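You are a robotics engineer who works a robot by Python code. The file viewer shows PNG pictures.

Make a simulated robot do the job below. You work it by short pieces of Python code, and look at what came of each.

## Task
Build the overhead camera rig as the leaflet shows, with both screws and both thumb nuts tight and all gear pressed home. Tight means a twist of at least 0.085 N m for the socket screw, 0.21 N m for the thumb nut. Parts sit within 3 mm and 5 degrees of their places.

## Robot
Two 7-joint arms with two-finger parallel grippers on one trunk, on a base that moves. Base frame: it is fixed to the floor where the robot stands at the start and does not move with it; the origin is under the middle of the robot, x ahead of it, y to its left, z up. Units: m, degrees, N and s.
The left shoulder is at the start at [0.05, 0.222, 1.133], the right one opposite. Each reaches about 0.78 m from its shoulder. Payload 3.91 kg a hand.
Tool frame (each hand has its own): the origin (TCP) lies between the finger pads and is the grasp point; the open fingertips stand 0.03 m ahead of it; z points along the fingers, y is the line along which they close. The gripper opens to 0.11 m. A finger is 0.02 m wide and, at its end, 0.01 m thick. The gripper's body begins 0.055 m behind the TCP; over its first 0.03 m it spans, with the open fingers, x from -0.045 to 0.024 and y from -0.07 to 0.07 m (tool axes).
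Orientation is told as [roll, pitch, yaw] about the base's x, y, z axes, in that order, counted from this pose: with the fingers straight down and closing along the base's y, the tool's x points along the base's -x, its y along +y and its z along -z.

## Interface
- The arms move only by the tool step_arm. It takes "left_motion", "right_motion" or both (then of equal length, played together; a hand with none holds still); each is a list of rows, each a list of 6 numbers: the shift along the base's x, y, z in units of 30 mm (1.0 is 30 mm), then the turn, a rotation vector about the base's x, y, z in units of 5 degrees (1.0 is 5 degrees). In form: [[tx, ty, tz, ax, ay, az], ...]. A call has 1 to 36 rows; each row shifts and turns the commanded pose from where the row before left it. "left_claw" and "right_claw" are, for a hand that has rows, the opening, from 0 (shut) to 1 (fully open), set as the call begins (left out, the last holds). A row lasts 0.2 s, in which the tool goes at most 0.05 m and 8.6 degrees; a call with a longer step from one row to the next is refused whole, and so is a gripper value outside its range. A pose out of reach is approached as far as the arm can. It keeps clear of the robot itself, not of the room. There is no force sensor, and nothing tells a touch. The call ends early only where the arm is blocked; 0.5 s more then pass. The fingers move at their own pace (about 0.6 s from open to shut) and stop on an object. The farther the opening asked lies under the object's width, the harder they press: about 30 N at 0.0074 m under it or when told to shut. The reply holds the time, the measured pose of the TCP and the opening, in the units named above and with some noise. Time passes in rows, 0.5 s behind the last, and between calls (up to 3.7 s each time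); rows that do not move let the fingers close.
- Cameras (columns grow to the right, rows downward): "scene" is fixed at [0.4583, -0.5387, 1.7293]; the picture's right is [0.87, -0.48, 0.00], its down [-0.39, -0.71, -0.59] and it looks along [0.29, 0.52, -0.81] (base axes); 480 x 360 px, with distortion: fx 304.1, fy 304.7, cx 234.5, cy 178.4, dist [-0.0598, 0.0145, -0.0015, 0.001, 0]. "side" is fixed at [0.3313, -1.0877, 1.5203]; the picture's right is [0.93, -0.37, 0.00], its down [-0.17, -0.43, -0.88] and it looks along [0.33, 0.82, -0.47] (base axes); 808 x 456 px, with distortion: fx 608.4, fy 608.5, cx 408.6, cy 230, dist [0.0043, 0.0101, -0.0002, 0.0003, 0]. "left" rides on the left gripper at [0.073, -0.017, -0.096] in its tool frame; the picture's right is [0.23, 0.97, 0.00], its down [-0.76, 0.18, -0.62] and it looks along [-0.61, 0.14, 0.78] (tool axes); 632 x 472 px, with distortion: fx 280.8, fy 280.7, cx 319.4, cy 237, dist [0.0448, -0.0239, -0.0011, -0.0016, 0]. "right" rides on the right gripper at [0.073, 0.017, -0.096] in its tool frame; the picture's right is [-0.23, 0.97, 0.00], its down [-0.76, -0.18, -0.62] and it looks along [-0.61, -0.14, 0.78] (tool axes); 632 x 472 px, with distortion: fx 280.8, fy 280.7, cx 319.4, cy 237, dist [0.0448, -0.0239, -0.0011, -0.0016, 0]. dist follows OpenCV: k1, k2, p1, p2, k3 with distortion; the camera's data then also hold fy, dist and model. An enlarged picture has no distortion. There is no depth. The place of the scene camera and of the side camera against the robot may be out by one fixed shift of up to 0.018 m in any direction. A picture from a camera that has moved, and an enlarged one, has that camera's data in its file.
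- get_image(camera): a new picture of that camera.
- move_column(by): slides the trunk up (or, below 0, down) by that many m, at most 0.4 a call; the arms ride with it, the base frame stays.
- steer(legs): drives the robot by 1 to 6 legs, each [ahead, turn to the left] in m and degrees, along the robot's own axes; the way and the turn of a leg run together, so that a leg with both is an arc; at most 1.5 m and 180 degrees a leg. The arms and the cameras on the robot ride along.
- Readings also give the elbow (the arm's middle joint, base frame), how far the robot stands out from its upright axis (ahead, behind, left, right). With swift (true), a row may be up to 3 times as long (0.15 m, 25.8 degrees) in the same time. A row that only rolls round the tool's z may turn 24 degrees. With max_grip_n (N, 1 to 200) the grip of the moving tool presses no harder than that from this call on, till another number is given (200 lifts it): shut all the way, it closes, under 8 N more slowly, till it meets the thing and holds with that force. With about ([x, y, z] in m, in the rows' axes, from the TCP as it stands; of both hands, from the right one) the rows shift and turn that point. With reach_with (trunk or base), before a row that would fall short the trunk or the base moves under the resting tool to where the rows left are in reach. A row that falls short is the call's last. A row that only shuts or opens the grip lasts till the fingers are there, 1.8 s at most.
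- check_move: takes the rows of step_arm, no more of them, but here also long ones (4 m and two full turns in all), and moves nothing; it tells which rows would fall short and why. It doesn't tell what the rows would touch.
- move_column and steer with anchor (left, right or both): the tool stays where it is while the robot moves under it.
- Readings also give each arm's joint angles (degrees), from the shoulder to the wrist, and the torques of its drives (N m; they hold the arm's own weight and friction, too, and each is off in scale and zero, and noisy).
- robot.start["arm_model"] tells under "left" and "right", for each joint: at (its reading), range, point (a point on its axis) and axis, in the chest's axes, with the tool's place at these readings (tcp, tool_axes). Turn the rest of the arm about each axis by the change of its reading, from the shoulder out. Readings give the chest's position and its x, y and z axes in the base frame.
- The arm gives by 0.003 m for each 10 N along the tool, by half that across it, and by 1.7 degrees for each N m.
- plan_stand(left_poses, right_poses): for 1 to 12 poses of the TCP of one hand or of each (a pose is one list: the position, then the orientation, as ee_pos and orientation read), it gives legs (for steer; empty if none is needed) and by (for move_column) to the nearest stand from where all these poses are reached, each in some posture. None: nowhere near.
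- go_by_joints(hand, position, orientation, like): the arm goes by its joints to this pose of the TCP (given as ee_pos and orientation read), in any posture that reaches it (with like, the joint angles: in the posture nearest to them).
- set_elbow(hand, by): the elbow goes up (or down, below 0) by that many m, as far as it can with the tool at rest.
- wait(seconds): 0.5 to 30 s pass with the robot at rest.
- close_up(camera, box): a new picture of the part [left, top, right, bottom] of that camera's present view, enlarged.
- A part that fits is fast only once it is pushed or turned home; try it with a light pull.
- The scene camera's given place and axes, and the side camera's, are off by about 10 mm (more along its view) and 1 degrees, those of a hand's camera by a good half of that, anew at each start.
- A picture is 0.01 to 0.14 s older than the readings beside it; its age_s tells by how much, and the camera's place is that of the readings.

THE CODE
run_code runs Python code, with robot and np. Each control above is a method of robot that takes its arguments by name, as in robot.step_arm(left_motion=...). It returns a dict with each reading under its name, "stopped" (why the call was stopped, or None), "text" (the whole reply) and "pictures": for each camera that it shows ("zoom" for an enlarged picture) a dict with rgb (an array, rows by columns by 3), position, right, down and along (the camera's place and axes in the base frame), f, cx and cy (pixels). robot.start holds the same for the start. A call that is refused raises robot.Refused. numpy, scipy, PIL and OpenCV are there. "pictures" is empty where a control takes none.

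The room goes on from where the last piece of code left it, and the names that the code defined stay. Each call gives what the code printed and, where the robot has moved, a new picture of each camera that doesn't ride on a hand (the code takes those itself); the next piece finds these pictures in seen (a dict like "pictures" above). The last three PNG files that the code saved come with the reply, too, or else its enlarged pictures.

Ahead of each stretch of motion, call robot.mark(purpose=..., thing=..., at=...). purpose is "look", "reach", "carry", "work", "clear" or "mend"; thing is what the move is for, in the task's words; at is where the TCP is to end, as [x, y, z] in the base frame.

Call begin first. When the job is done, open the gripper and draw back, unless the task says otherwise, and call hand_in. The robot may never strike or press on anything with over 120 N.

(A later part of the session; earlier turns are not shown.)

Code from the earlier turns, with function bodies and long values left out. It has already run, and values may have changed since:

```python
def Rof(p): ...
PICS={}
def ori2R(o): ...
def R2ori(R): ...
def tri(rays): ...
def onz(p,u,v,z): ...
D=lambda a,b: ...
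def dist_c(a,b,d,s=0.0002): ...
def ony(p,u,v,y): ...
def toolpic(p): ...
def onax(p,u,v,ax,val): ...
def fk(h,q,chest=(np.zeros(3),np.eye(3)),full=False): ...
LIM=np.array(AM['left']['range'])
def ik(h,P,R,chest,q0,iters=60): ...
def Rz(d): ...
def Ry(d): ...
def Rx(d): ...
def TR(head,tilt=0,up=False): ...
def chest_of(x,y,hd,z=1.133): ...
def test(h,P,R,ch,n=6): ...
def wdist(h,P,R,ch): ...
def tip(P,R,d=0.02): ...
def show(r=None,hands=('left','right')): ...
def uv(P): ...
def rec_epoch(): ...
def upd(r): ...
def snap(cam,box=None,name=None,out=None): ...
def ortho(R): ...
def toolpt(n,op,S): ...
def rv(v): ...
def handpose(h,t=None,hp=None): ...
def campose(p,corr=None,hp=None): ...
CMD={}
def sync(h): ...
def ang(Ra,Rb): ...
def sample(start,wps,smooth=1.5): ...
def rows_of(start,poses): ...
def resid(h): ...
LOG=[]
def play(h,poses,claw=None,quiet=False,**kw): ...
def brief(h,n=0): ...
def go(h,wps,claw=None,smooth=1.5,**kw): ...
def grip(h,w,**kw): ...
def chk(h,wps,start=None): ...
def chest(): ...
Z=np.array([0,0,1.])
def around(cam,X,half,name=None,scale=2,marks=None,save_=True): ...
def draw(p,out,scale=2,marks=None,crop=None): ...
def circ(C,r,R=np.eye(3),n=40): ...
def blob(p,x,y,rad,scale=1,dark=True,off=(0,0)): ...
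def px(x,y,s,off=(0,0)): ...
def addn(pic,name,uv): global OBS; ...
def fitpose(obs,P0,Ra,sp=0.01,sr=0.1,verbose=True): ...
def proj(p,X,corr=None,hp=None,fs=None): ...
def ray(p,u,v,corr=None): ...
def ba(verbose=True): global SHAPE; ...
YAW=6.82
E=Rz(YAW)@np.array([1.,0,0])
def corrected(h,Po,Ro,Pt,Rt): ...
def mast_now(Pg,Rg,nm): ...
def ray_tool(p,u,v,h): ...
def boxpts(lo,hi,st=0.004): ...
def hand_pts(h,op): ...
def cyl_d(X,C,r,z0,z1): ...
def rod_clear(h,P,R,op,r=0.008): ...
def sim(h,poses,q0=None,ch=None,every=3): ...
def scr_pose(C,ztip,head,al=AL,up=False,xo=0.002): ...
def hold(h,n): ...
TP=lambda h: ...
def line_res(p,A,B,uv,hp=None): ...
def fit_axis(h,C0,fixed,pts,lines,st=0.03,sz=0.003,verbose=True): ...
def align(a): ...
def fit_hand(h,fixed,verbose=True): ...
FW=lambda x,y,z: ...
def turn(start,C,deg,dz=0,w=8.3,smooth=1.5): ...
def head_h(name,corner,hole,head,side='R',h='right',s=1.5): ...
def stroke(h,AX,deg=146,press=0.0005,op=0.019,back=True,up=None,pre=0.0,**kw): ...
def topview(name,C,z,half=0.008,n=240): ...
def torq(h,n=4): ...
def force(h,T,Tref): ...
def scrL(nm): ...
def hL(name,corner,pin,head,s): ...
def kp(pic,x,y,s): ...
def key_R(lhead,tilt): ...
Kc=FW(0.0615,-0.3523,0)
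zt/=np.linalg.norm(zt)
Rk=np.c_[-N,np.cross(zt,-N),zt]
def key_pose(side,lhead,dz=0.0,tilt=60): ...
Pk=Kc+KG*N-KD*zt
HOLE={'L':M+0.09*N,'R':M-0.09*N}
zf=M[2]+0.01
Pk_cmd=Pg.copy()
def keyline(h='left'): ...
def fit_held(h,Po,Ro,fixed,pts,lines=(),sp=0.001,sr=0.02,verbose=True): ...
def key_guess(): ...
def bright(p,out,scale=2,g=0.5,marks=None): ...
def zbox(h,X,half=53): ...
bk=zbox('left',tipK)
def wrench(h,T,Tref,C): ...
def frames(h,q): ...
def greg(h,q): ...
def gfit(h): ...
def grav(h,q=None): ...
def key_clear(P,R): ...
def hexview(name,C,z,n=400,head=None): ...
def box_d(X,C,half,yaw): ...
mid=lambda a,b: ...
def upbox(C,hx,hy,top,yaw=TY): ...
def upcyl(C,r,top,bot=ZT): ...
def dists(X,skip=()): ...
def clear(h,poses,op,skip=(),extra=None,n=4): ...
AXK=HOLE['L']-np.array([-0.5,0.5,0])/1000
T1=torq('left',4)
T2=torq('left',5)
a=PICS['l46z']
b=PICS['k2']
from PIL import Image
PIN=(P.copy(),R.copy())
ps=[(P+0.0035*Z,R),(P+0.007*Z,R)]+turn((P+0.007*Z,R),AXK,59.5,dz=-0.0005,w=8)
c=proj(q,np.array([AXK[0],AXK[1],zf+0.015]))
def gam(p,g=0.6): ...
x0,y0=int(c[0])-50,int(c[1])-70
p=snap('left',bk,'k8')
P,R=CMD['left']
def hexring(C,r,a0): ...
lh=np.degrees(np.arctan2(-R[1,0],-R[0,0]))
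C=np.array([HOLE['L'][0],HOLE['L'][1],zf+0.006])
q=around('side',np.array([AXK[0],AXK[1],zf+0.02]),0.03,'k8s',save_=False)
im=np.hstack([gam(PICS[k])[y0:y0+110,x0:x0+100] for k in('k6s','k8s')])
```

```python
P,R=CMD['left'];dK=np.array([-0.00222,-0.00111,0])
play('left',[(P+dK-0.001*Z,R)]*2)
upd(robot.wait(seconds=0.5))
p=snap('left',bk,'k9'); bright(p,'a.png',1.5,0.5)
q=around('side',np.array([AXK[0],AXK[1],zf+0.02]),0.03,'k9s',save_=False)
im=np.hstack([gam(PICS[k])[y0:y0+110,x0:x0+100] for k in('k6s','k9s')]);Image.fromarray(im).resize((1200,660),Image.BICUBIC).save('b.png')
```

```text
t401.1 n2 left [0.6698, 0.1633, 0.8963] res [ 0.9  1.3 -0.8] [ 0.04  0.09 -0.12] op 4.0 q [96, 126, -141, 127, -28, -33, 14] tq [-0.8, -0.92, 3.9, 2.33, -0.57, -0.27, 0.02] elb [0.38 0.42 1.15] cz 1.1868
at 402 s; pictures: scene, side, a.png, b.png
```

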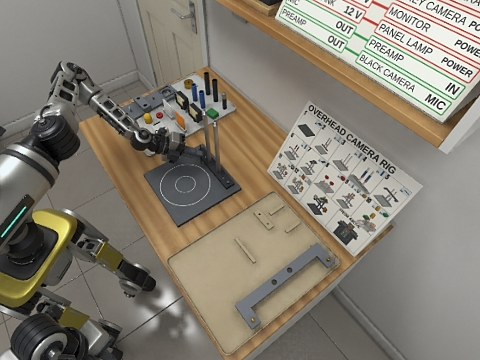

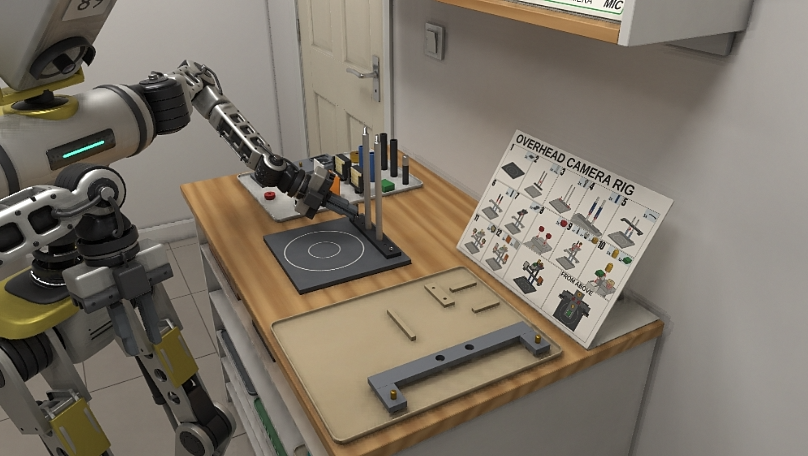

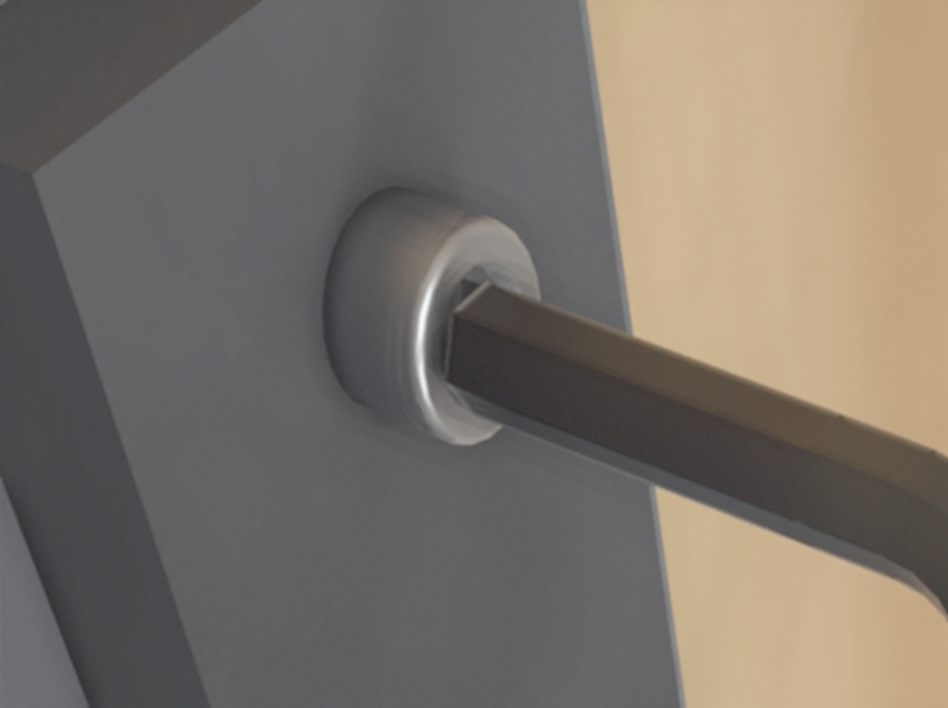

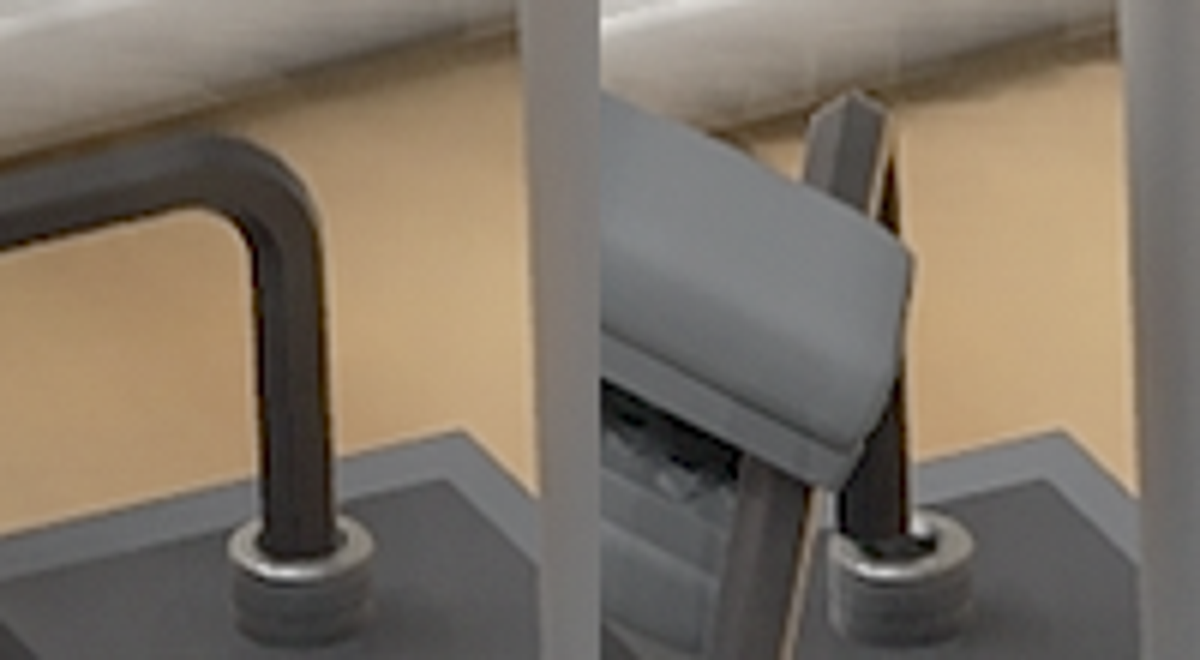

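```python
P,R=CMD['left'];d=np.array([0.00183,0.0004,0]);dK=dK+d
print('z now',P[2],'inserted z',PIN[0][2])
play('left',[(P+d,R),(P+d,R),(P+d-0.0015*Z,R),(P+d-0.003*Z,R),(P+d-0.0045*Z,R),(P+d-0.0052*Z,R)])
T0=torq('left',4)
p=snap('left',bk,'k10'); bright(p,'a.png',1.5,0.5)
q=around('side',np.array([AXK[0],AXK[1],zf+0.02]),0.03,'k10s',save_=False)
im=np.hstack([gam(PICS[k])[y0:y0+110,x0:x0+100] for k in('k6s','k10s')]);Image.fromarray(im).resize((1200,660),Image.BICUBIC).save('b.png')
```

```text
z now 0.8970944278840665 inserted z 0.8915944278840664
t403.1 n6 left [0.6718, 0.1618, 0.892] res [ 1.  -0.6  0.1] [ 0.11 -0.26 -0.32] op 4.0 q [98, 126, -142, 126, -29, -32, 14] tq [-1.89, -0.25, 2.51, 1.06, 0.01, -0.26, 0.15] elb [0.39 0.42 1.15] cz 1.1868
left J7 [0.09 0.06 0.05 0.05] mean [-2.332 -0.195  3.03   0.958 -0.03  -0.535  0.062]
at 405 s; pictures: scene, side, a.png, b.png
```

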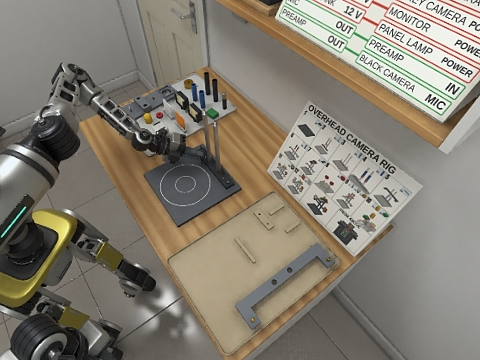

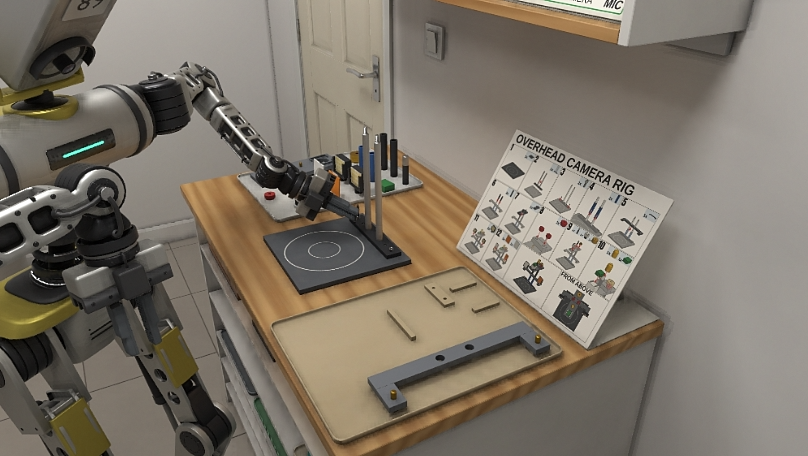

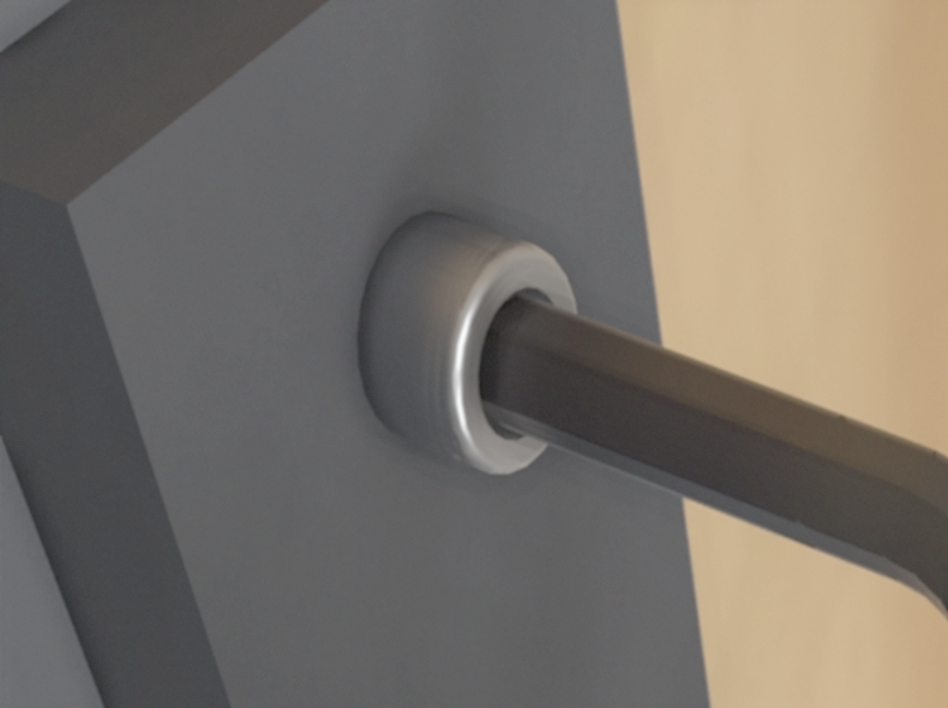

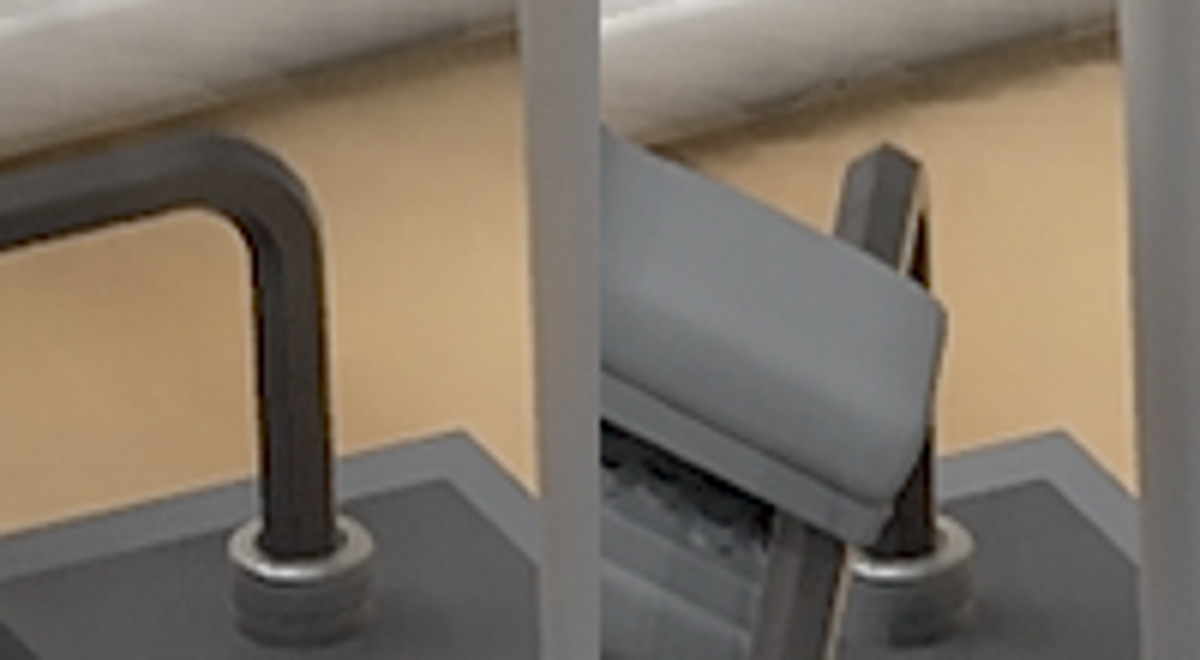

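```python
AX2=AXK+dK
def ext(h,T): return np.array(T)-grav(h)
E0=ext('left',T0)
robot.mark(purpose='work',thing='left socket screw (tighten with hex key)',at=list(turn(CMD['left'],AX2,-18)[-1][0]))
play('left',turn(CMD['left'],AX2,-18,w=3.5))
T1=torq('left',4);E1=ext('left',T1);print(np.round(E0,2),np.round(E1,2))
CS=np.array([AXK[0],AXK[1],zf+0.004])
wrench('left',E0,0*E0,CS);wrench('left',E1,0*E1,CS)
p=snap('left',bk,'k11')
im=np.hstack([gam(PICS[k]) for k in ('k10','k11')]);Image.fromarray(im).save('a.png')
```

```text
t406.8 n7 left [0.6599, 0.1772, 0.8907] res [-0.5  0.  -1.2] [-0.47 -0.26  0.18] op 4.0 q [100, 136, -137, 119, -42, 0, 14] tq [-3.52, -0.4, 3.77, 1.27, -0.13, -0.37, -0.08] elb [0.33 0.43 1.14] cz 1.1868
left J7 [-0.02 -0.03 -0.03 -0.03] mean [-3.75  -0.685  3.92   1.285 -0.032 -0.377 -0.028]
[-1.37  1.4  -1.23 -1.14  0.53 -0.35  0.05] [-1.39  1.33 -0.7  -0.76  0.13 -0.2  -0.04]
F [-2.6  3.  -0.6] M [ 0.051 -0.046  0.106] twist sd 0.081
F [-3.5  3.4  1.1] M [ 0.029 -0.025 -0.099] twist sd 0.081
at 409 s; pictures: scene, side, a.png
```

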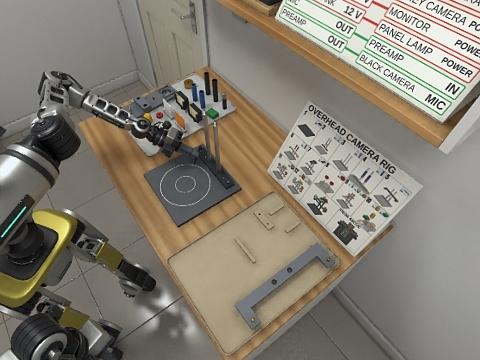

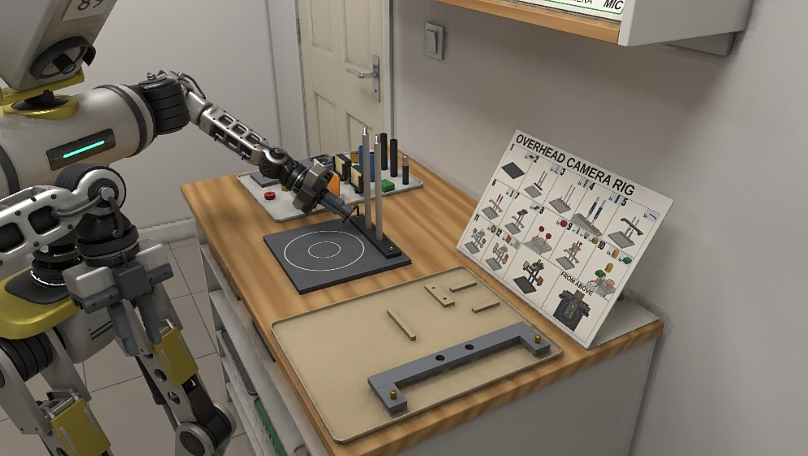

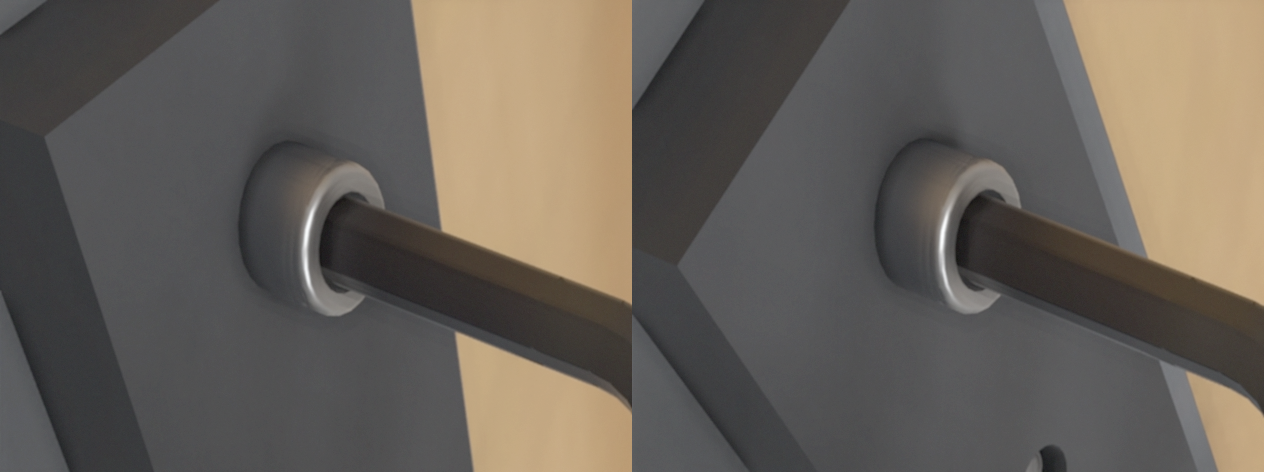

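```python
robot.mark(purpose='work',thing='left socket screw (tighten with hex key)',at=list(turn(CMD['left'],AX2,-22)[-1][0]))
play('left',turn(CMD['left'],AX2,-22,w=3.5))
T2=torq('left',4);E2=ext('left',T2);print(np.round(E2,2))
wrench('left',E2,0*E2,CS)
p=snap('left',bk,'k12')
im=np.hstack([gam(PICS[k]) for k in ('k11','k12')]);Image.fromarray(im).save('a.png')
```

```text
t410.7 n8 left [0.6547, 0.1983, 0.8913] res [-0.1 -0.1 -0.6] [-0.4  -0.1   0.18] op 4.0 q [108, 139, -131, 104, -39, 36, -1] tq [-3.4, -2.89, 5.12, 0.72, 0.32, -0.04, -0.09] elb [0.33 0.42 1.11] cz 1.1869
left J7 [-0.14 -0.1  -0.11 -0.17] mean [-3.108 -3.08   5.415  0.997  0.4   -0.318 -0.13 ]
[-0.41  0.26  0.4  -0.74  0.1  -0.34 -0.14]
F [0.5 1.9 1.1] M [-0.038 -0.043 -0.109] twist sd 0.084
at 413 s; pictures: scene, side, a.png
```

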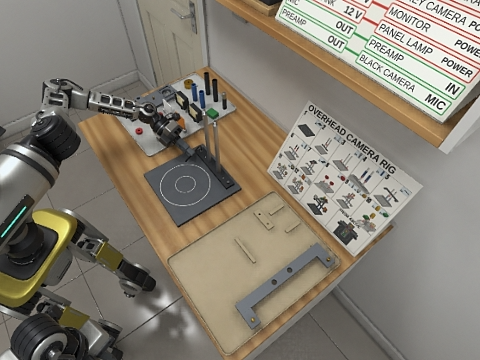

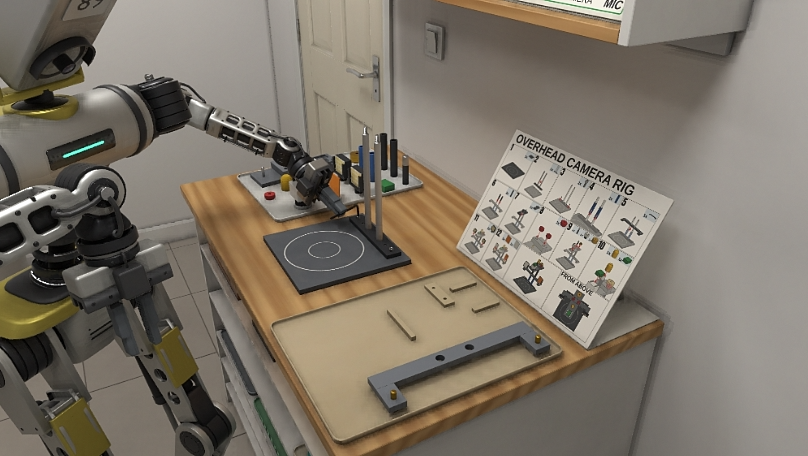

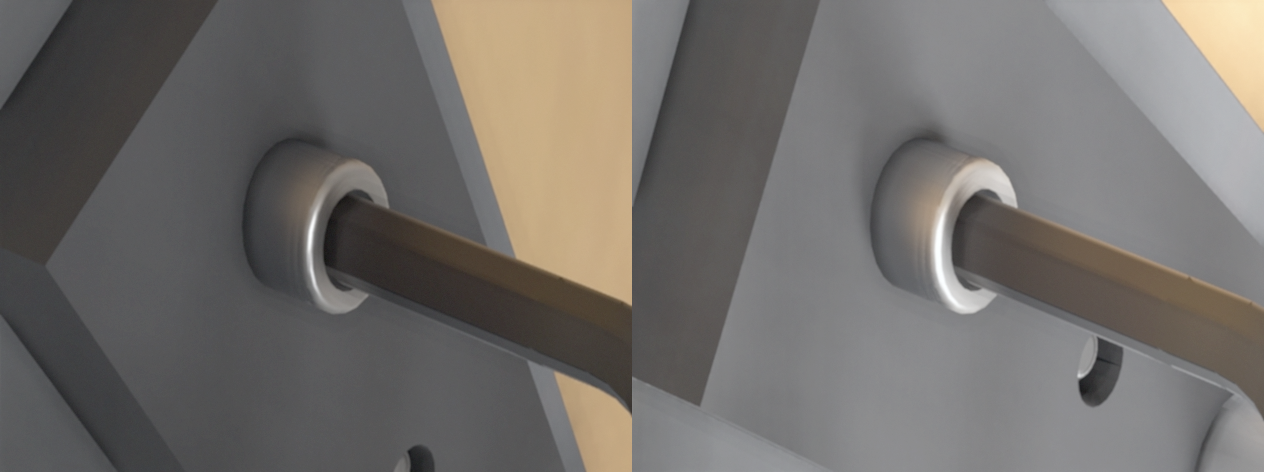

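```python
robot.mark(purpose='work',thing='left socket screw (tighten with hex key)',at=list(turn(CMD['left'],AX2,-22.5)[-1][0]))
play('left',turn(CMD['left'],AX2,-22.5,w=3.5))
T3=torq('left',5);E3=ext('left',T3);print(np.round(E3,2))
wrench('left',E3,0*E3,CS)
print('same pose, one flat earlier:',np.round(T3-np.array([-2.082,-4.608,5.268,0.318,0.607,-0.232,-0.04]),2));wrench('left',T3,np.array([-2.15,-4.7,5.27,0.3,0.607,-0.22,-0.03]),CS)
p=snap('left',bk,'k13')
im=np.hstack([gam(PICS[k]) for k in ('k2','k13')]);Image.fromarray(im).save('a.png')
```

```text
t414.5 n8 left [0.6578, 0.221, 0.8915] res [ 0.2  0.3 -0.4] [-0.2  -0.02  0.38] op 4.0 q [112, 129, -132, 86, -36, 64, -14] tq [-2.79, -4.33, 5.73, 0.01, 0.44, 0.16, -0.25] elb [0.38 0.41 1.11] cz 1.1868
left J7 [-0.18 -0.18 -0.16 -0.19 -0.15] mean [-2.314 -4.284  5.48   0.252  0.58   0.038 -0.172]
[-0.59  0.43  0.48 -0.85  0.06 -0.17 -0.19]
F [0.2 2.9 1.9] M [-0.044 -0.058 -0.199] twist sd 0.087
same pose, one flat earlier: [-0.23  0.32  0.21 -0.07 -0.03  0.27 -0.13]
F [-1.   1.5  1.6] M [-0.011 -0.026 -0.218] twist sd 0.087
at 417 s; pictures: scene, side, a.png
```

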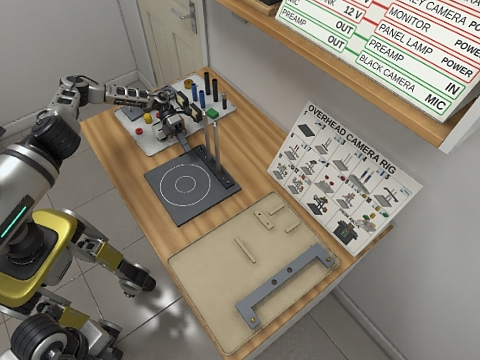

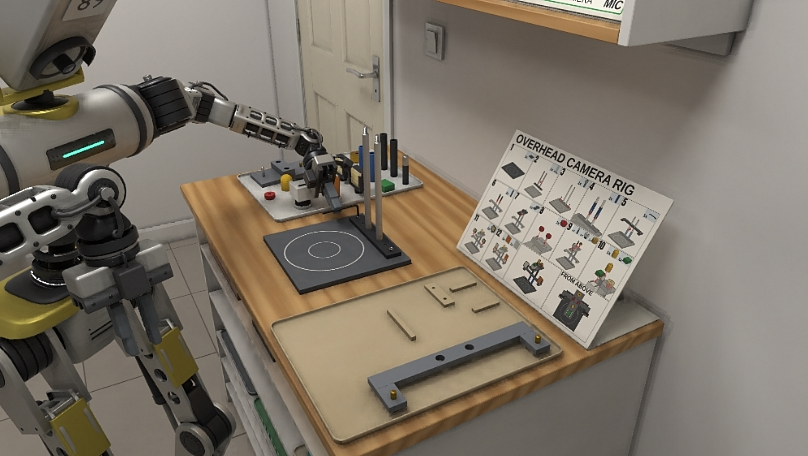

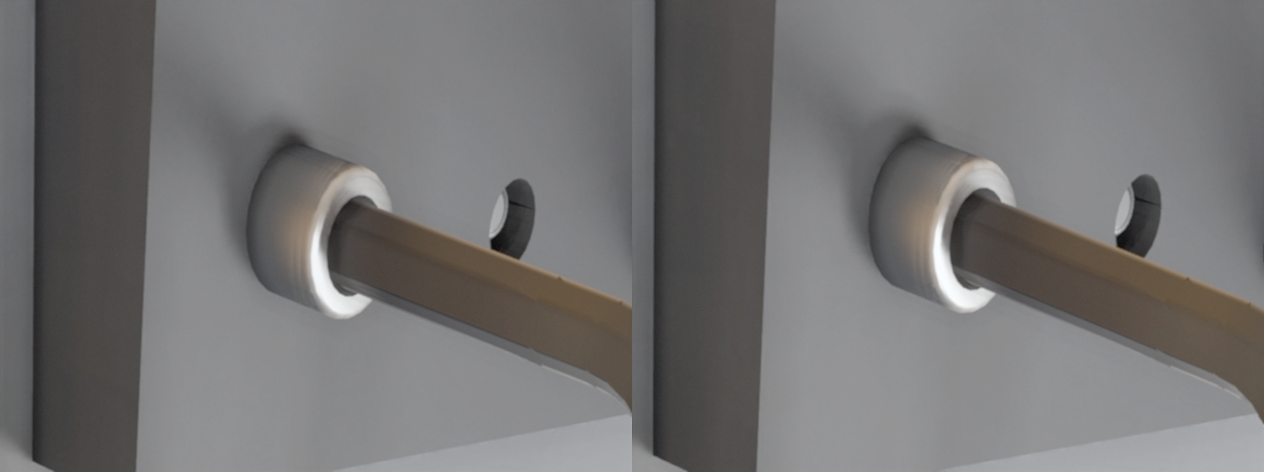

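```python
play('left',turn(CMD['left'],AX2,3,w=3,smooth=0.5))
T4=torq('left',5);print(np.round(T3-T4,2));wrench('left',T3,T4,CS)
print('vs eased earlier',np.round(T4-np.array([-1.73,-4.852,5.586,0.866,0.836,-0.382,-0.066]),2))
for l in LOG:
    if 366<l[2]['t']<381: 
        R=l[1][1];print(l[2]['t'],np.round(l[1][0],4),'lh',round(np.degrees(np.arctan2(-R[1,0],-R[0,0]))-YAW,1),np.round(l[2]['left_joint angles']),l[2]['left_joint torques'],l[2]['chest position'])
print([ (k,PICS[k]['t']) for k in PICS if 360<PICS[k]['t']<385])
```

```text
t417.7 n2 left [0.6562, 0.2199, 0.8911] res [-0.5  2.1 -0.8] [-0.26  0.37 -0.32] op 4.0 q [112, 130, -131, 87, -36, 62, -13] tq [-2.66, -3.57, 5.65, 0.37, 0.65, -0.33, 0.03] elb [0.37 0.42 1.11] cz 1.1869
left J7 [-0.02  0.   -0.01  0.    0.01] mean [-2.326 -3.668  5.292  0.28   0.618 -0.272 -0.004]
[ 0.01 -0.62  0.19 -0.03 -0.04  0.31 -0.17]
F [-0.2  0.9  1. ] M [-0.017  0.033 -0.356] twist sd 0.088
vs eased earlier [-0.6   1.18 -0.29 -0.59 -0.22  0.11  0.06]
366.7 [ 0.7339 -0.0318  0.8994] lh -73.0 [  73.   53. -106.  100.   25. -101.   40.] [10.6, 1.98, 4.27, 0.87, -0.75, -0.51, 0.01] [0.1184, 0.0181, 1.1893]
367.9 [ 0.7327 -0.0335  0.8932] lh -73.0 [  72.   53. -106.   99.   25. -101.   41.] [9.13, 1.08, 3.56, 0.7, -0.22, -0.38, 0.05] [0.1182, 0.018, 1.1893]
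368.9 [ 0.7329 -0.0339  0.8912] lh -73.0 [  72.   52. -106.   99.   25. -101.   41.] [9.09, 1.36, 3.96, 0.61, -0.12, -0.45, 0.03] [0.1182, 0.018, 1.1893]
369.5 [ 0.7329 -0.0339  0.8904] lh -73.0 [  72.   52. -106.   99.   25. -101.   41.] [8.42, 1.15, 3.43, 0.82, 0.1, -0.51, 0.12] [0.1183, 0.0179, 1.1893]
372.5 [ 0.718  -0.0317  0.8904] lh -88.0 [  72.   59. -110.  110.   14.  -94.   37.] [7.94, 2.05, 3.16, 1.45, 0.08, -0.32, -0.06] [0.1183, 0.0181, 1.1893]
375.5 [ 0.7042 -0.0257  0.8904] lh -103.0 [  72.   67. -115.  117.    2.  -83.   33.] [5.78, 2.14, 2.52, 2.0, 0.11, -0.28, -0.06] [0.117, 0.0184, 1.1944]
379.3 [ 0.7068 -0.0271  0.8904] lh -100.0 [  72.   66. -114.  116.    4.  -85.   34.] [5.71, 2.5, 2.79, 0.84, 0.29, -0.49, 0.15] [0.1167, 0.0182, 1.1945]
[('l39', 361.3), ('l40', 366.7), ('si40', 366.7), ('sc40', 366.7), ('si40b', 366.7), ('l40z', 366.7), ('l41z', 367.9), ('l42z', 368.9), ('l43', 374.0), ('l44', 377.0)]
at 420 s; pictures: scene, side
```

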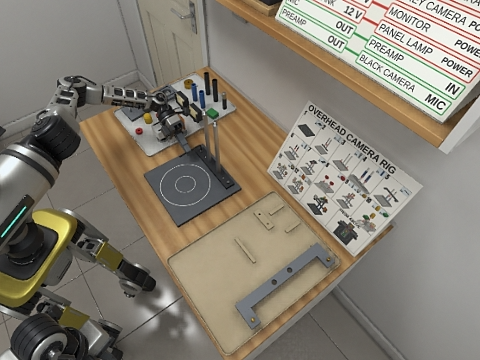

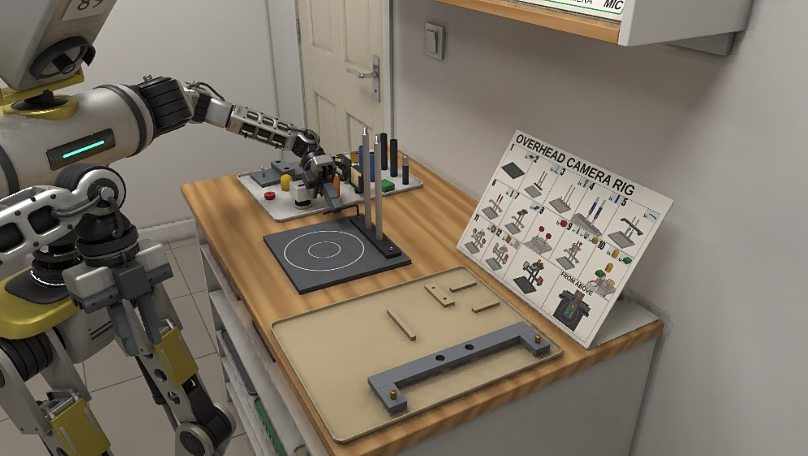

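```python
def keyat(tip,lh):
    "hand pose for the key tip at tip"
    R=key_R(YAW+lh,60);return np.array(tip)-R@TIPL,R
P,R=CMD['left'];TIPL=R.T@(np.array([AX2[0],AX2[1],zf+0.003])-P);print('TIPL',TIPL, ang(R,key_R(YAW-178,60)))
PR=[l[1] for l in LOG if abs(l[2]['t']-379.3)<0.05][0];tipR=PR[0]+PR[1]@TIPL;print('tip right cmd - hole',np.round((tipR-HOLE['R'])*1000,2),'left',np.round((AX2-HOLE['L'])*1000,2))
tipL=P+R@TIPL
hovR=np.array([tipR[0],tipR[1],tipL[2]+0.0055])
wps=[(*keyat(tipL+0.009*Z,-178),6),(*keyat(FW(-0.035,0.085,0.035),-150),30),(*keyat(FW(-0.055,0.03,0.04),-125),35),(*keyat(FW(-0.05,-0.05,0.04),-107),35),(*keyat(hovR+0.008*Z-0.012*E,-101.5),25),(*keyat(hovR+0.002*Z,-101.5),8),(*keyat(hovR,-101.5),2)]
ps=sample(CMD['left'],wps);clear('left',ps,0.005);print(min(key_clear(*p) for p in ps),len(ps));sim('left',ps)
print(min((p[0]+p[1]@TIPL)[2] for p in ps[3:])-zf)
```

```text
TIPL [ 0.0524 -0.0293  0.0443] 1.6749848629298275e-14
tip right cmd - hole [-0.03 -0.93 11.5 ] left [ 0.11 -1.21  0.  ]
clear: camera 8.2@0, orange 25.7@0, lampB 32.4@0, foot 35.4@0
0.04026624621905915 18
0 [ 111.  131. -130.   88.  -36.   61.  -12.] err 0.0 elb [0.37 0.42 1.11] wr [0.63 0.38 0.99]
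3 [ 104.  139. -127.  104.  -38.   43.   -3.] err 0.0 elb [0.33 0.43 1.12] wr [0.58 0.35 1.  ]
6 [  93.  139. -133.  127.  -43.    2.   12.] err 0.0 elb [0.31 0.43 1.16] wr [0.51 0.28 1.01]
9 [  93.  109. -144.  140.  -25.  -57.   17.] err 0.0 elb [0.46 0.39 1.17] wr [0.48 0.15 1.01]
12 [  94.   69. -139.  130.    3.  -88.   39.] err 0.0 elb [0.59 0.23 1.18] wr [0.5  0.02 1.01]
15 [  92.   62. -136.  119.   10.  -84.   41.] err 0.0 elb [0.6  0.2  1.18] wr [ 0.54 -0.01  1.  ]
17 [  92.   62. -136.  118.    9.  -83.   41.] err 0.0 elb [0.6  0.2  1.18] wr [ 0.54 -0.01  0.99]
0.008499999999999952
at 420 s; pictures: none, as the robot has not moved
```

```python
robot.mark(purpose='work',thing='right socket screw (final snug with hex key)',at=list(ps[-1][0]))
play('left',ps+[ps[-1]])
upd(robot.wait(seconds=0.5))
p=snap('left',bk,'k14'); bright(p,'a.png',1.5,0.5)
q=around('side',np.array([*HOLE['R'][:2],zf+0.02]),0.03,'k14s',save_=False)
c=proj(q,np.array([*HOLE['R'][:2],zf+0.015]));x0,y0=int(c[0])-50,int(c[1])-70
Image.fromarray(gam(q)[y0:y0+110,x0:x0+100]).resize((600,660),Image.BICUBIC).save('b.png')
```

```text
t424.1 n19 left [0.7058, -0.0262, 0.8965] res [ 0.3  0.2 -0.9] [-0.02 -0.2  -0.12] op 4.0 q [87, 66, -128, 120, 8, -84, 36] tq [8.22, 0.6, 3.96, 0.99, -0.84, -0.47, -0.05] elb [0.6  0.22 1.16] cz 1.1762
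at 425 s; pictures: scene, side, a.png, b.png
```

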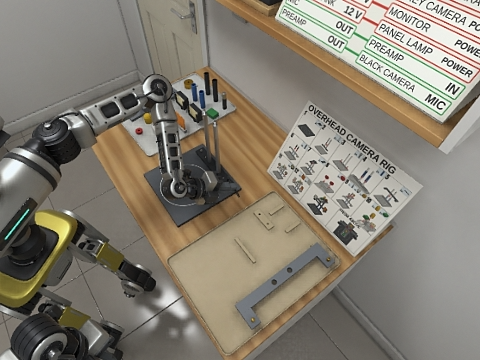

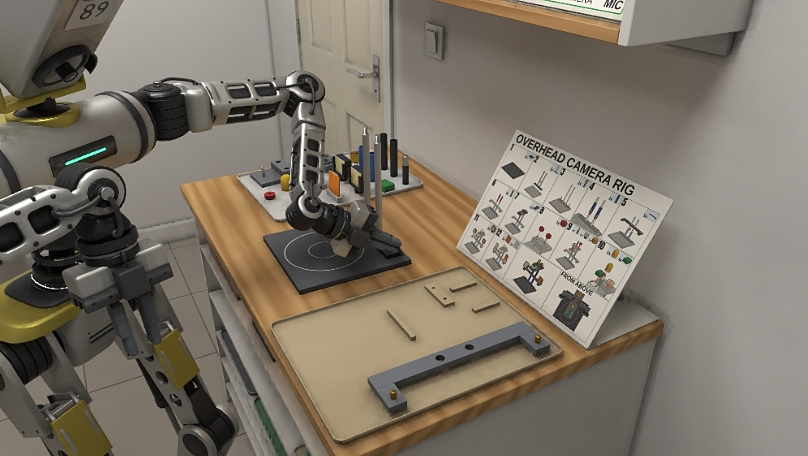

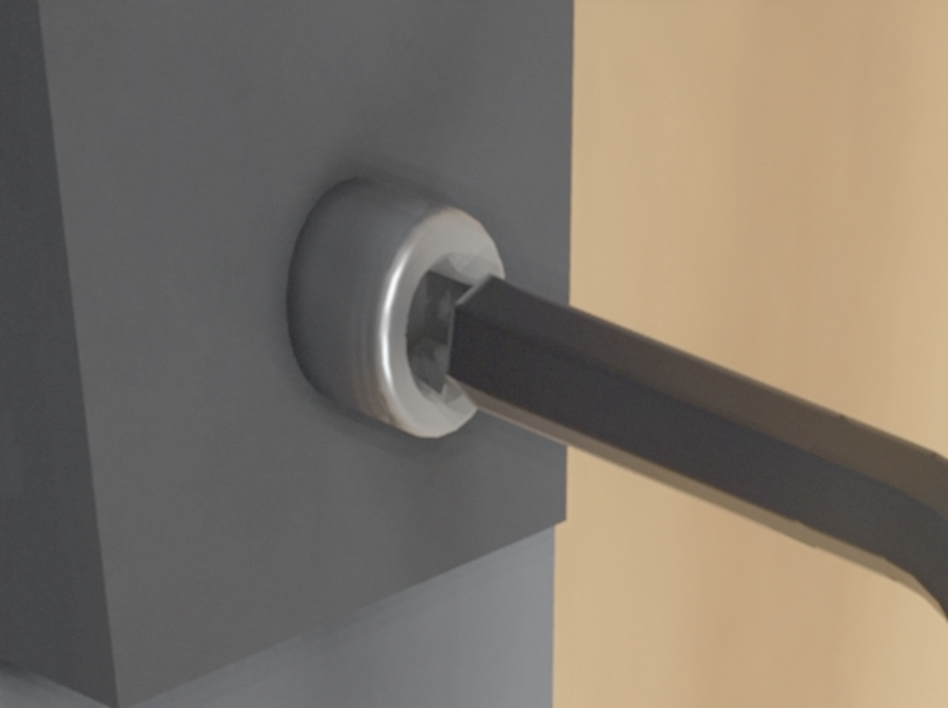

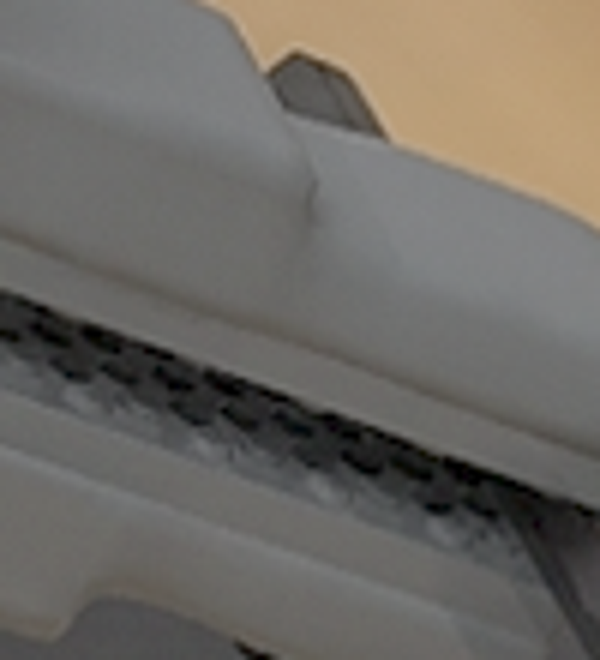

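```python
P,R=CMD['left'];d=0.0003*R[:,0]
play('left',[(P+d-k*0.001*Z,R) for k in (1,2.5,4,5,5.5)])
TA=torq('left',4)
p=snap('left',bk,'k15'); bright(p,'a.png',1.5,0.5)
```

```text
t425.8 n5 left [0.705, -0.0255, 0.8932] res [-0.5  0.6  1.3] [ 0.05 -0.61 -0.22] op 4.0 q [84, 66, -124, 119, 7, -85, 34] tq [6.48, 0.49, 2.86, 1.19, -0.08, -0.38, 0.15] elb [0.6  0.22 1.15] cz 1.1757
left J7 [0.12 0.11 0.11 0.12] mean [ 6.688  0.912  2.912  1.285  0.05  -0.302  0.115]
at 428 s; pictures: scene, side, a.png
```

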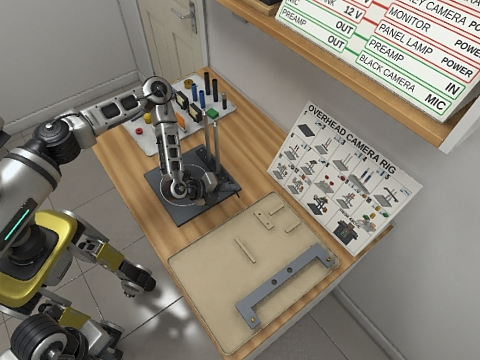

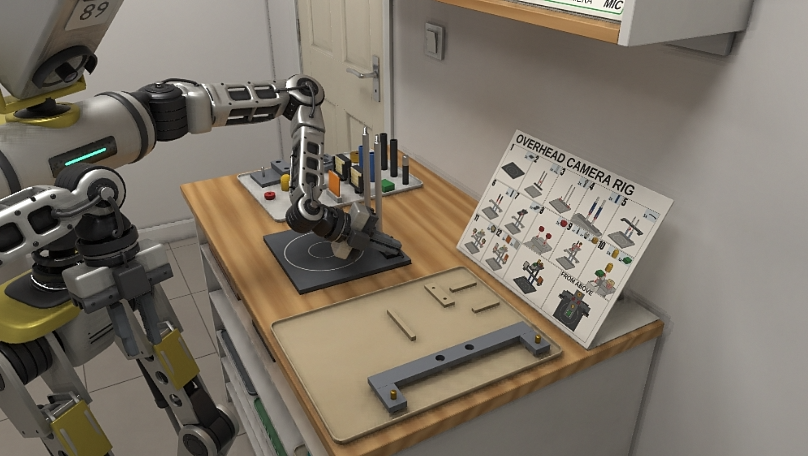

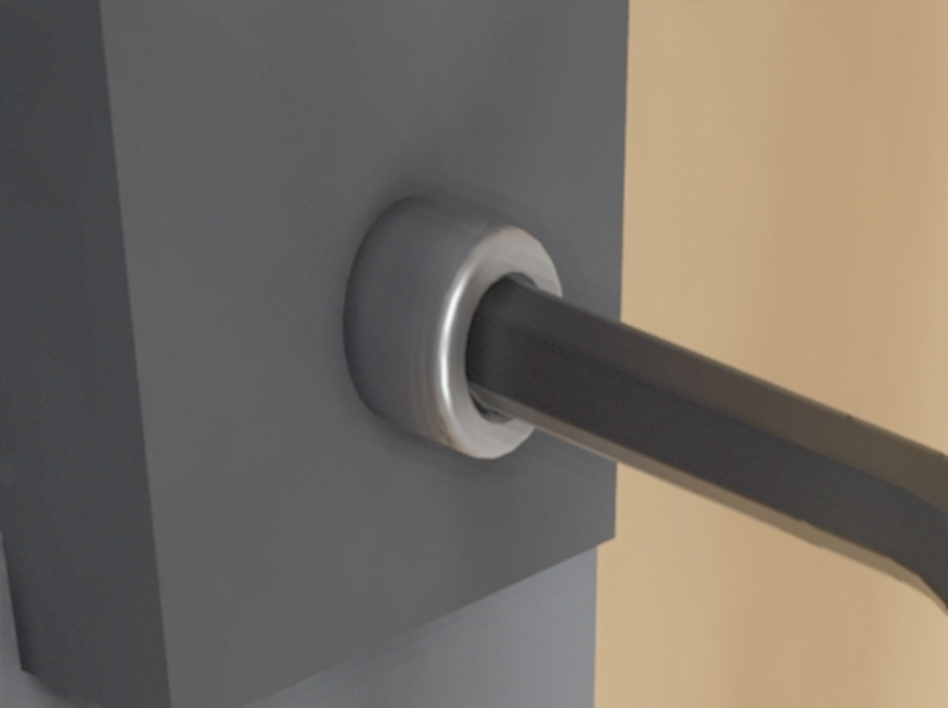

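```python
P,R=CMD['left'];AX3=P+R@TIPL;CS=np.array([*HOLE['R'][:2],zf+0.004])
ps=turn(CMD['left'],AX3,-28,w=3.5);clear('left',ps,0.005);print(min(key_clear(*p) for p in ps))
robot.mark(purpose='work',thing='right socket screw (final snug with hex key)',at=list(ps[-1][0]))
play('left',ps)
TB=torq('left',5);EB=ext('left',TB);print(np.round(EB,2));wrench('left',EB,0*EB,CS)
p=snap('left',bk,'k16')
im=np.hstack([gam(PICS[k]) for k in ('l42z','k15','k16')]);Image.fromarray(im).save('a.png')
```

```text
clear: foot 30.7@9, plate 33.8@1, table 41.7@0, rodL 51.0@9
0.049193485271997045
t430.1 n10 left [0.6859, -0.0087, 0.8916] res [ 0.7 -1.6 -0.3] [-0.36 -0.01  0.28] op 4.0 q [84, 87, -128, 126, -16, -52, 22] tq [4.28, 1.75, 3.07, 2.07, -0.19, -0.35, -0.1] elb [0.55 0.31 1.15] cz 1.1709
left J7 [-0.08 -0.06 -0.05 -0.06 -0.07] mean [ 3.986  1.688  2.966  1.914 -0.27  -0.42  -0.064]
[-1.47  1.01 -1.39  0.49  0.46 -0.14 -0.08]
F [-3.6  4.   0.9] M [ 0.003 -0.003 -0.258] twist sd 0.085
at 433 s; pictures: scene, side, a.png
```

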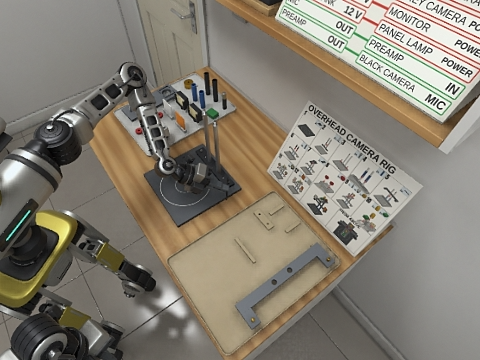

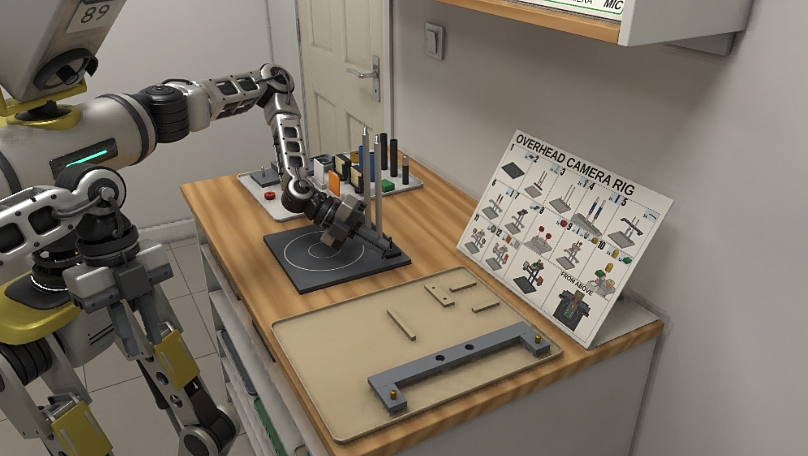

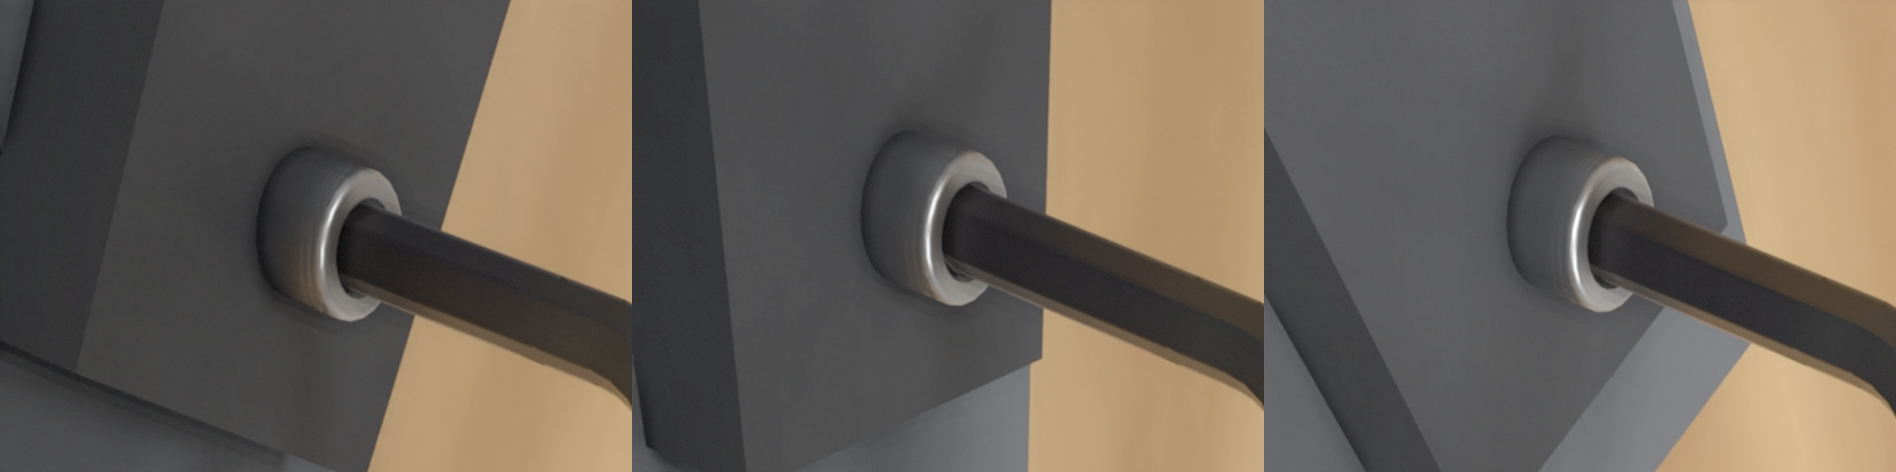

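```python
play('left',turn(CMD['left'],AX3,3,w=3,smooth=0.5))
TC=torq('left',4);print(np.round(TB-TC,2));wrench('left',TB,TC,CS)
print(Pk_cmd,Pk,np.round(Rk,3),Kc,zt,R2ori(Rk))
for l in LOG:
    if 340<l[2]['t']<367: print(l[0],l[2]['t'],np.round(l[1][0],4),np.round(R2ori(l[1][1]),1),np.round(l[2]['left_joint angles']),l[2]['left_opening'],l[2]['chest position'])
print(LIM)
```

```text
t433.4 n2 left [0.6871, -0.0091, 0.8901] res [ 0.2  0.5 -1.8] [ 0.04 -0.14 -0.32] op 4.0 q [83, 85, -127, 126, -14, -56, 23] tq [4.59, 1.87, 3.34, 1.02, -0.47, -0.7, 0.0] elb [0.56 0.31 1.15] cz 1.1709
left J7 [-0.03 -0.05 -0.04 -0.04] mean [ 4.862  2.037  3.428  0.79  -0.362 -0.778 -0.04 ]
[-0.88 -0.35 -0.46  1.12  0.09  0.36 -0.02]
F [-3.   0.5  0.6] M [-0.006 -0.006 -0.207] twist sd 0.085
[ 0.8076 -0.1779  0.857 ] [ 0.8065 -0.178   0.8565] [[ 0.119 -0.86   0.496]
 [-0.993 -0.103  0.059]
 [-0.    -0.5   -0.866]] [ 0.8256 -0.2281  0.834 ] [ 0.4965  0.0594 -0.866 ] [-30.0007   0.      96.82  ]
left 343.7 [0.7184 0.2058 0.8731] [   0.   -15.  -156.2] [  78.   38.  -94.   46.  102.  -86. -134.] 0.0078 [0.1171, 0.0187, 1.1851]
left 348.6 [0.7073 0.2044 0.8733] [  0.  -15.  -10.2] [  84.   55. -106.   87.   77.  -58.   42.] 0.0188 [0.117, 0.0193, 1.1832]
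left 351.5 [0.5841 0.1784 0.9716] [  0.  -15.   51.8] [ 91.  58. -98. 117.  75. -92. 126.] 0.0188 [0.1161, 0.0199, 1.1917]
left 358.0 [ 0.8006 -0.1787  0.8669] [-30.    0.   96.8] [ 59.  32. -61.  57.  34. -77. 168.] 0.0098 [0.1163, 0.0186, 1.1931]
left 359.0 [ 0.8076 -0.1779  0.857 ] [-30.    0.   96.8] [ 59.  31. -61.  53.  33. -75. 166.] 0.0098 [0.1159, 0.0186, 1.1932]
left 359.6 [ 0.8076 -0.1779  0.857 ] [-30.    0.   96.8] [ 59.  31. -61.  53.  33. -75. 166.] 0.004 [0.1161, 0.0187, 1.1931]
left 361.3 [ 0.7828 -0.1808  0.902 ] [-30.    0.   96.8] [ 60.  34. -59.  66.  34. -84. 169.] 0.004 [0.1164, 0.0185, 1.1931]
left 366.7 [ 0.7339 -0.0318  0.8994] [ 60.    0.  -66.2] [  73.   53. -106.  100.   25. -101.   40.] 0.004 [0.1184, 0.0181, 1.1893]
[[ -66.  170.]
 [ -23.  147.]
 [-147.  147.]
 [   2.  144.]
 [-164.  164.]
 [-115.  115.]
 [-172.  172.]]
at 435 s; pictures: scene, side
```

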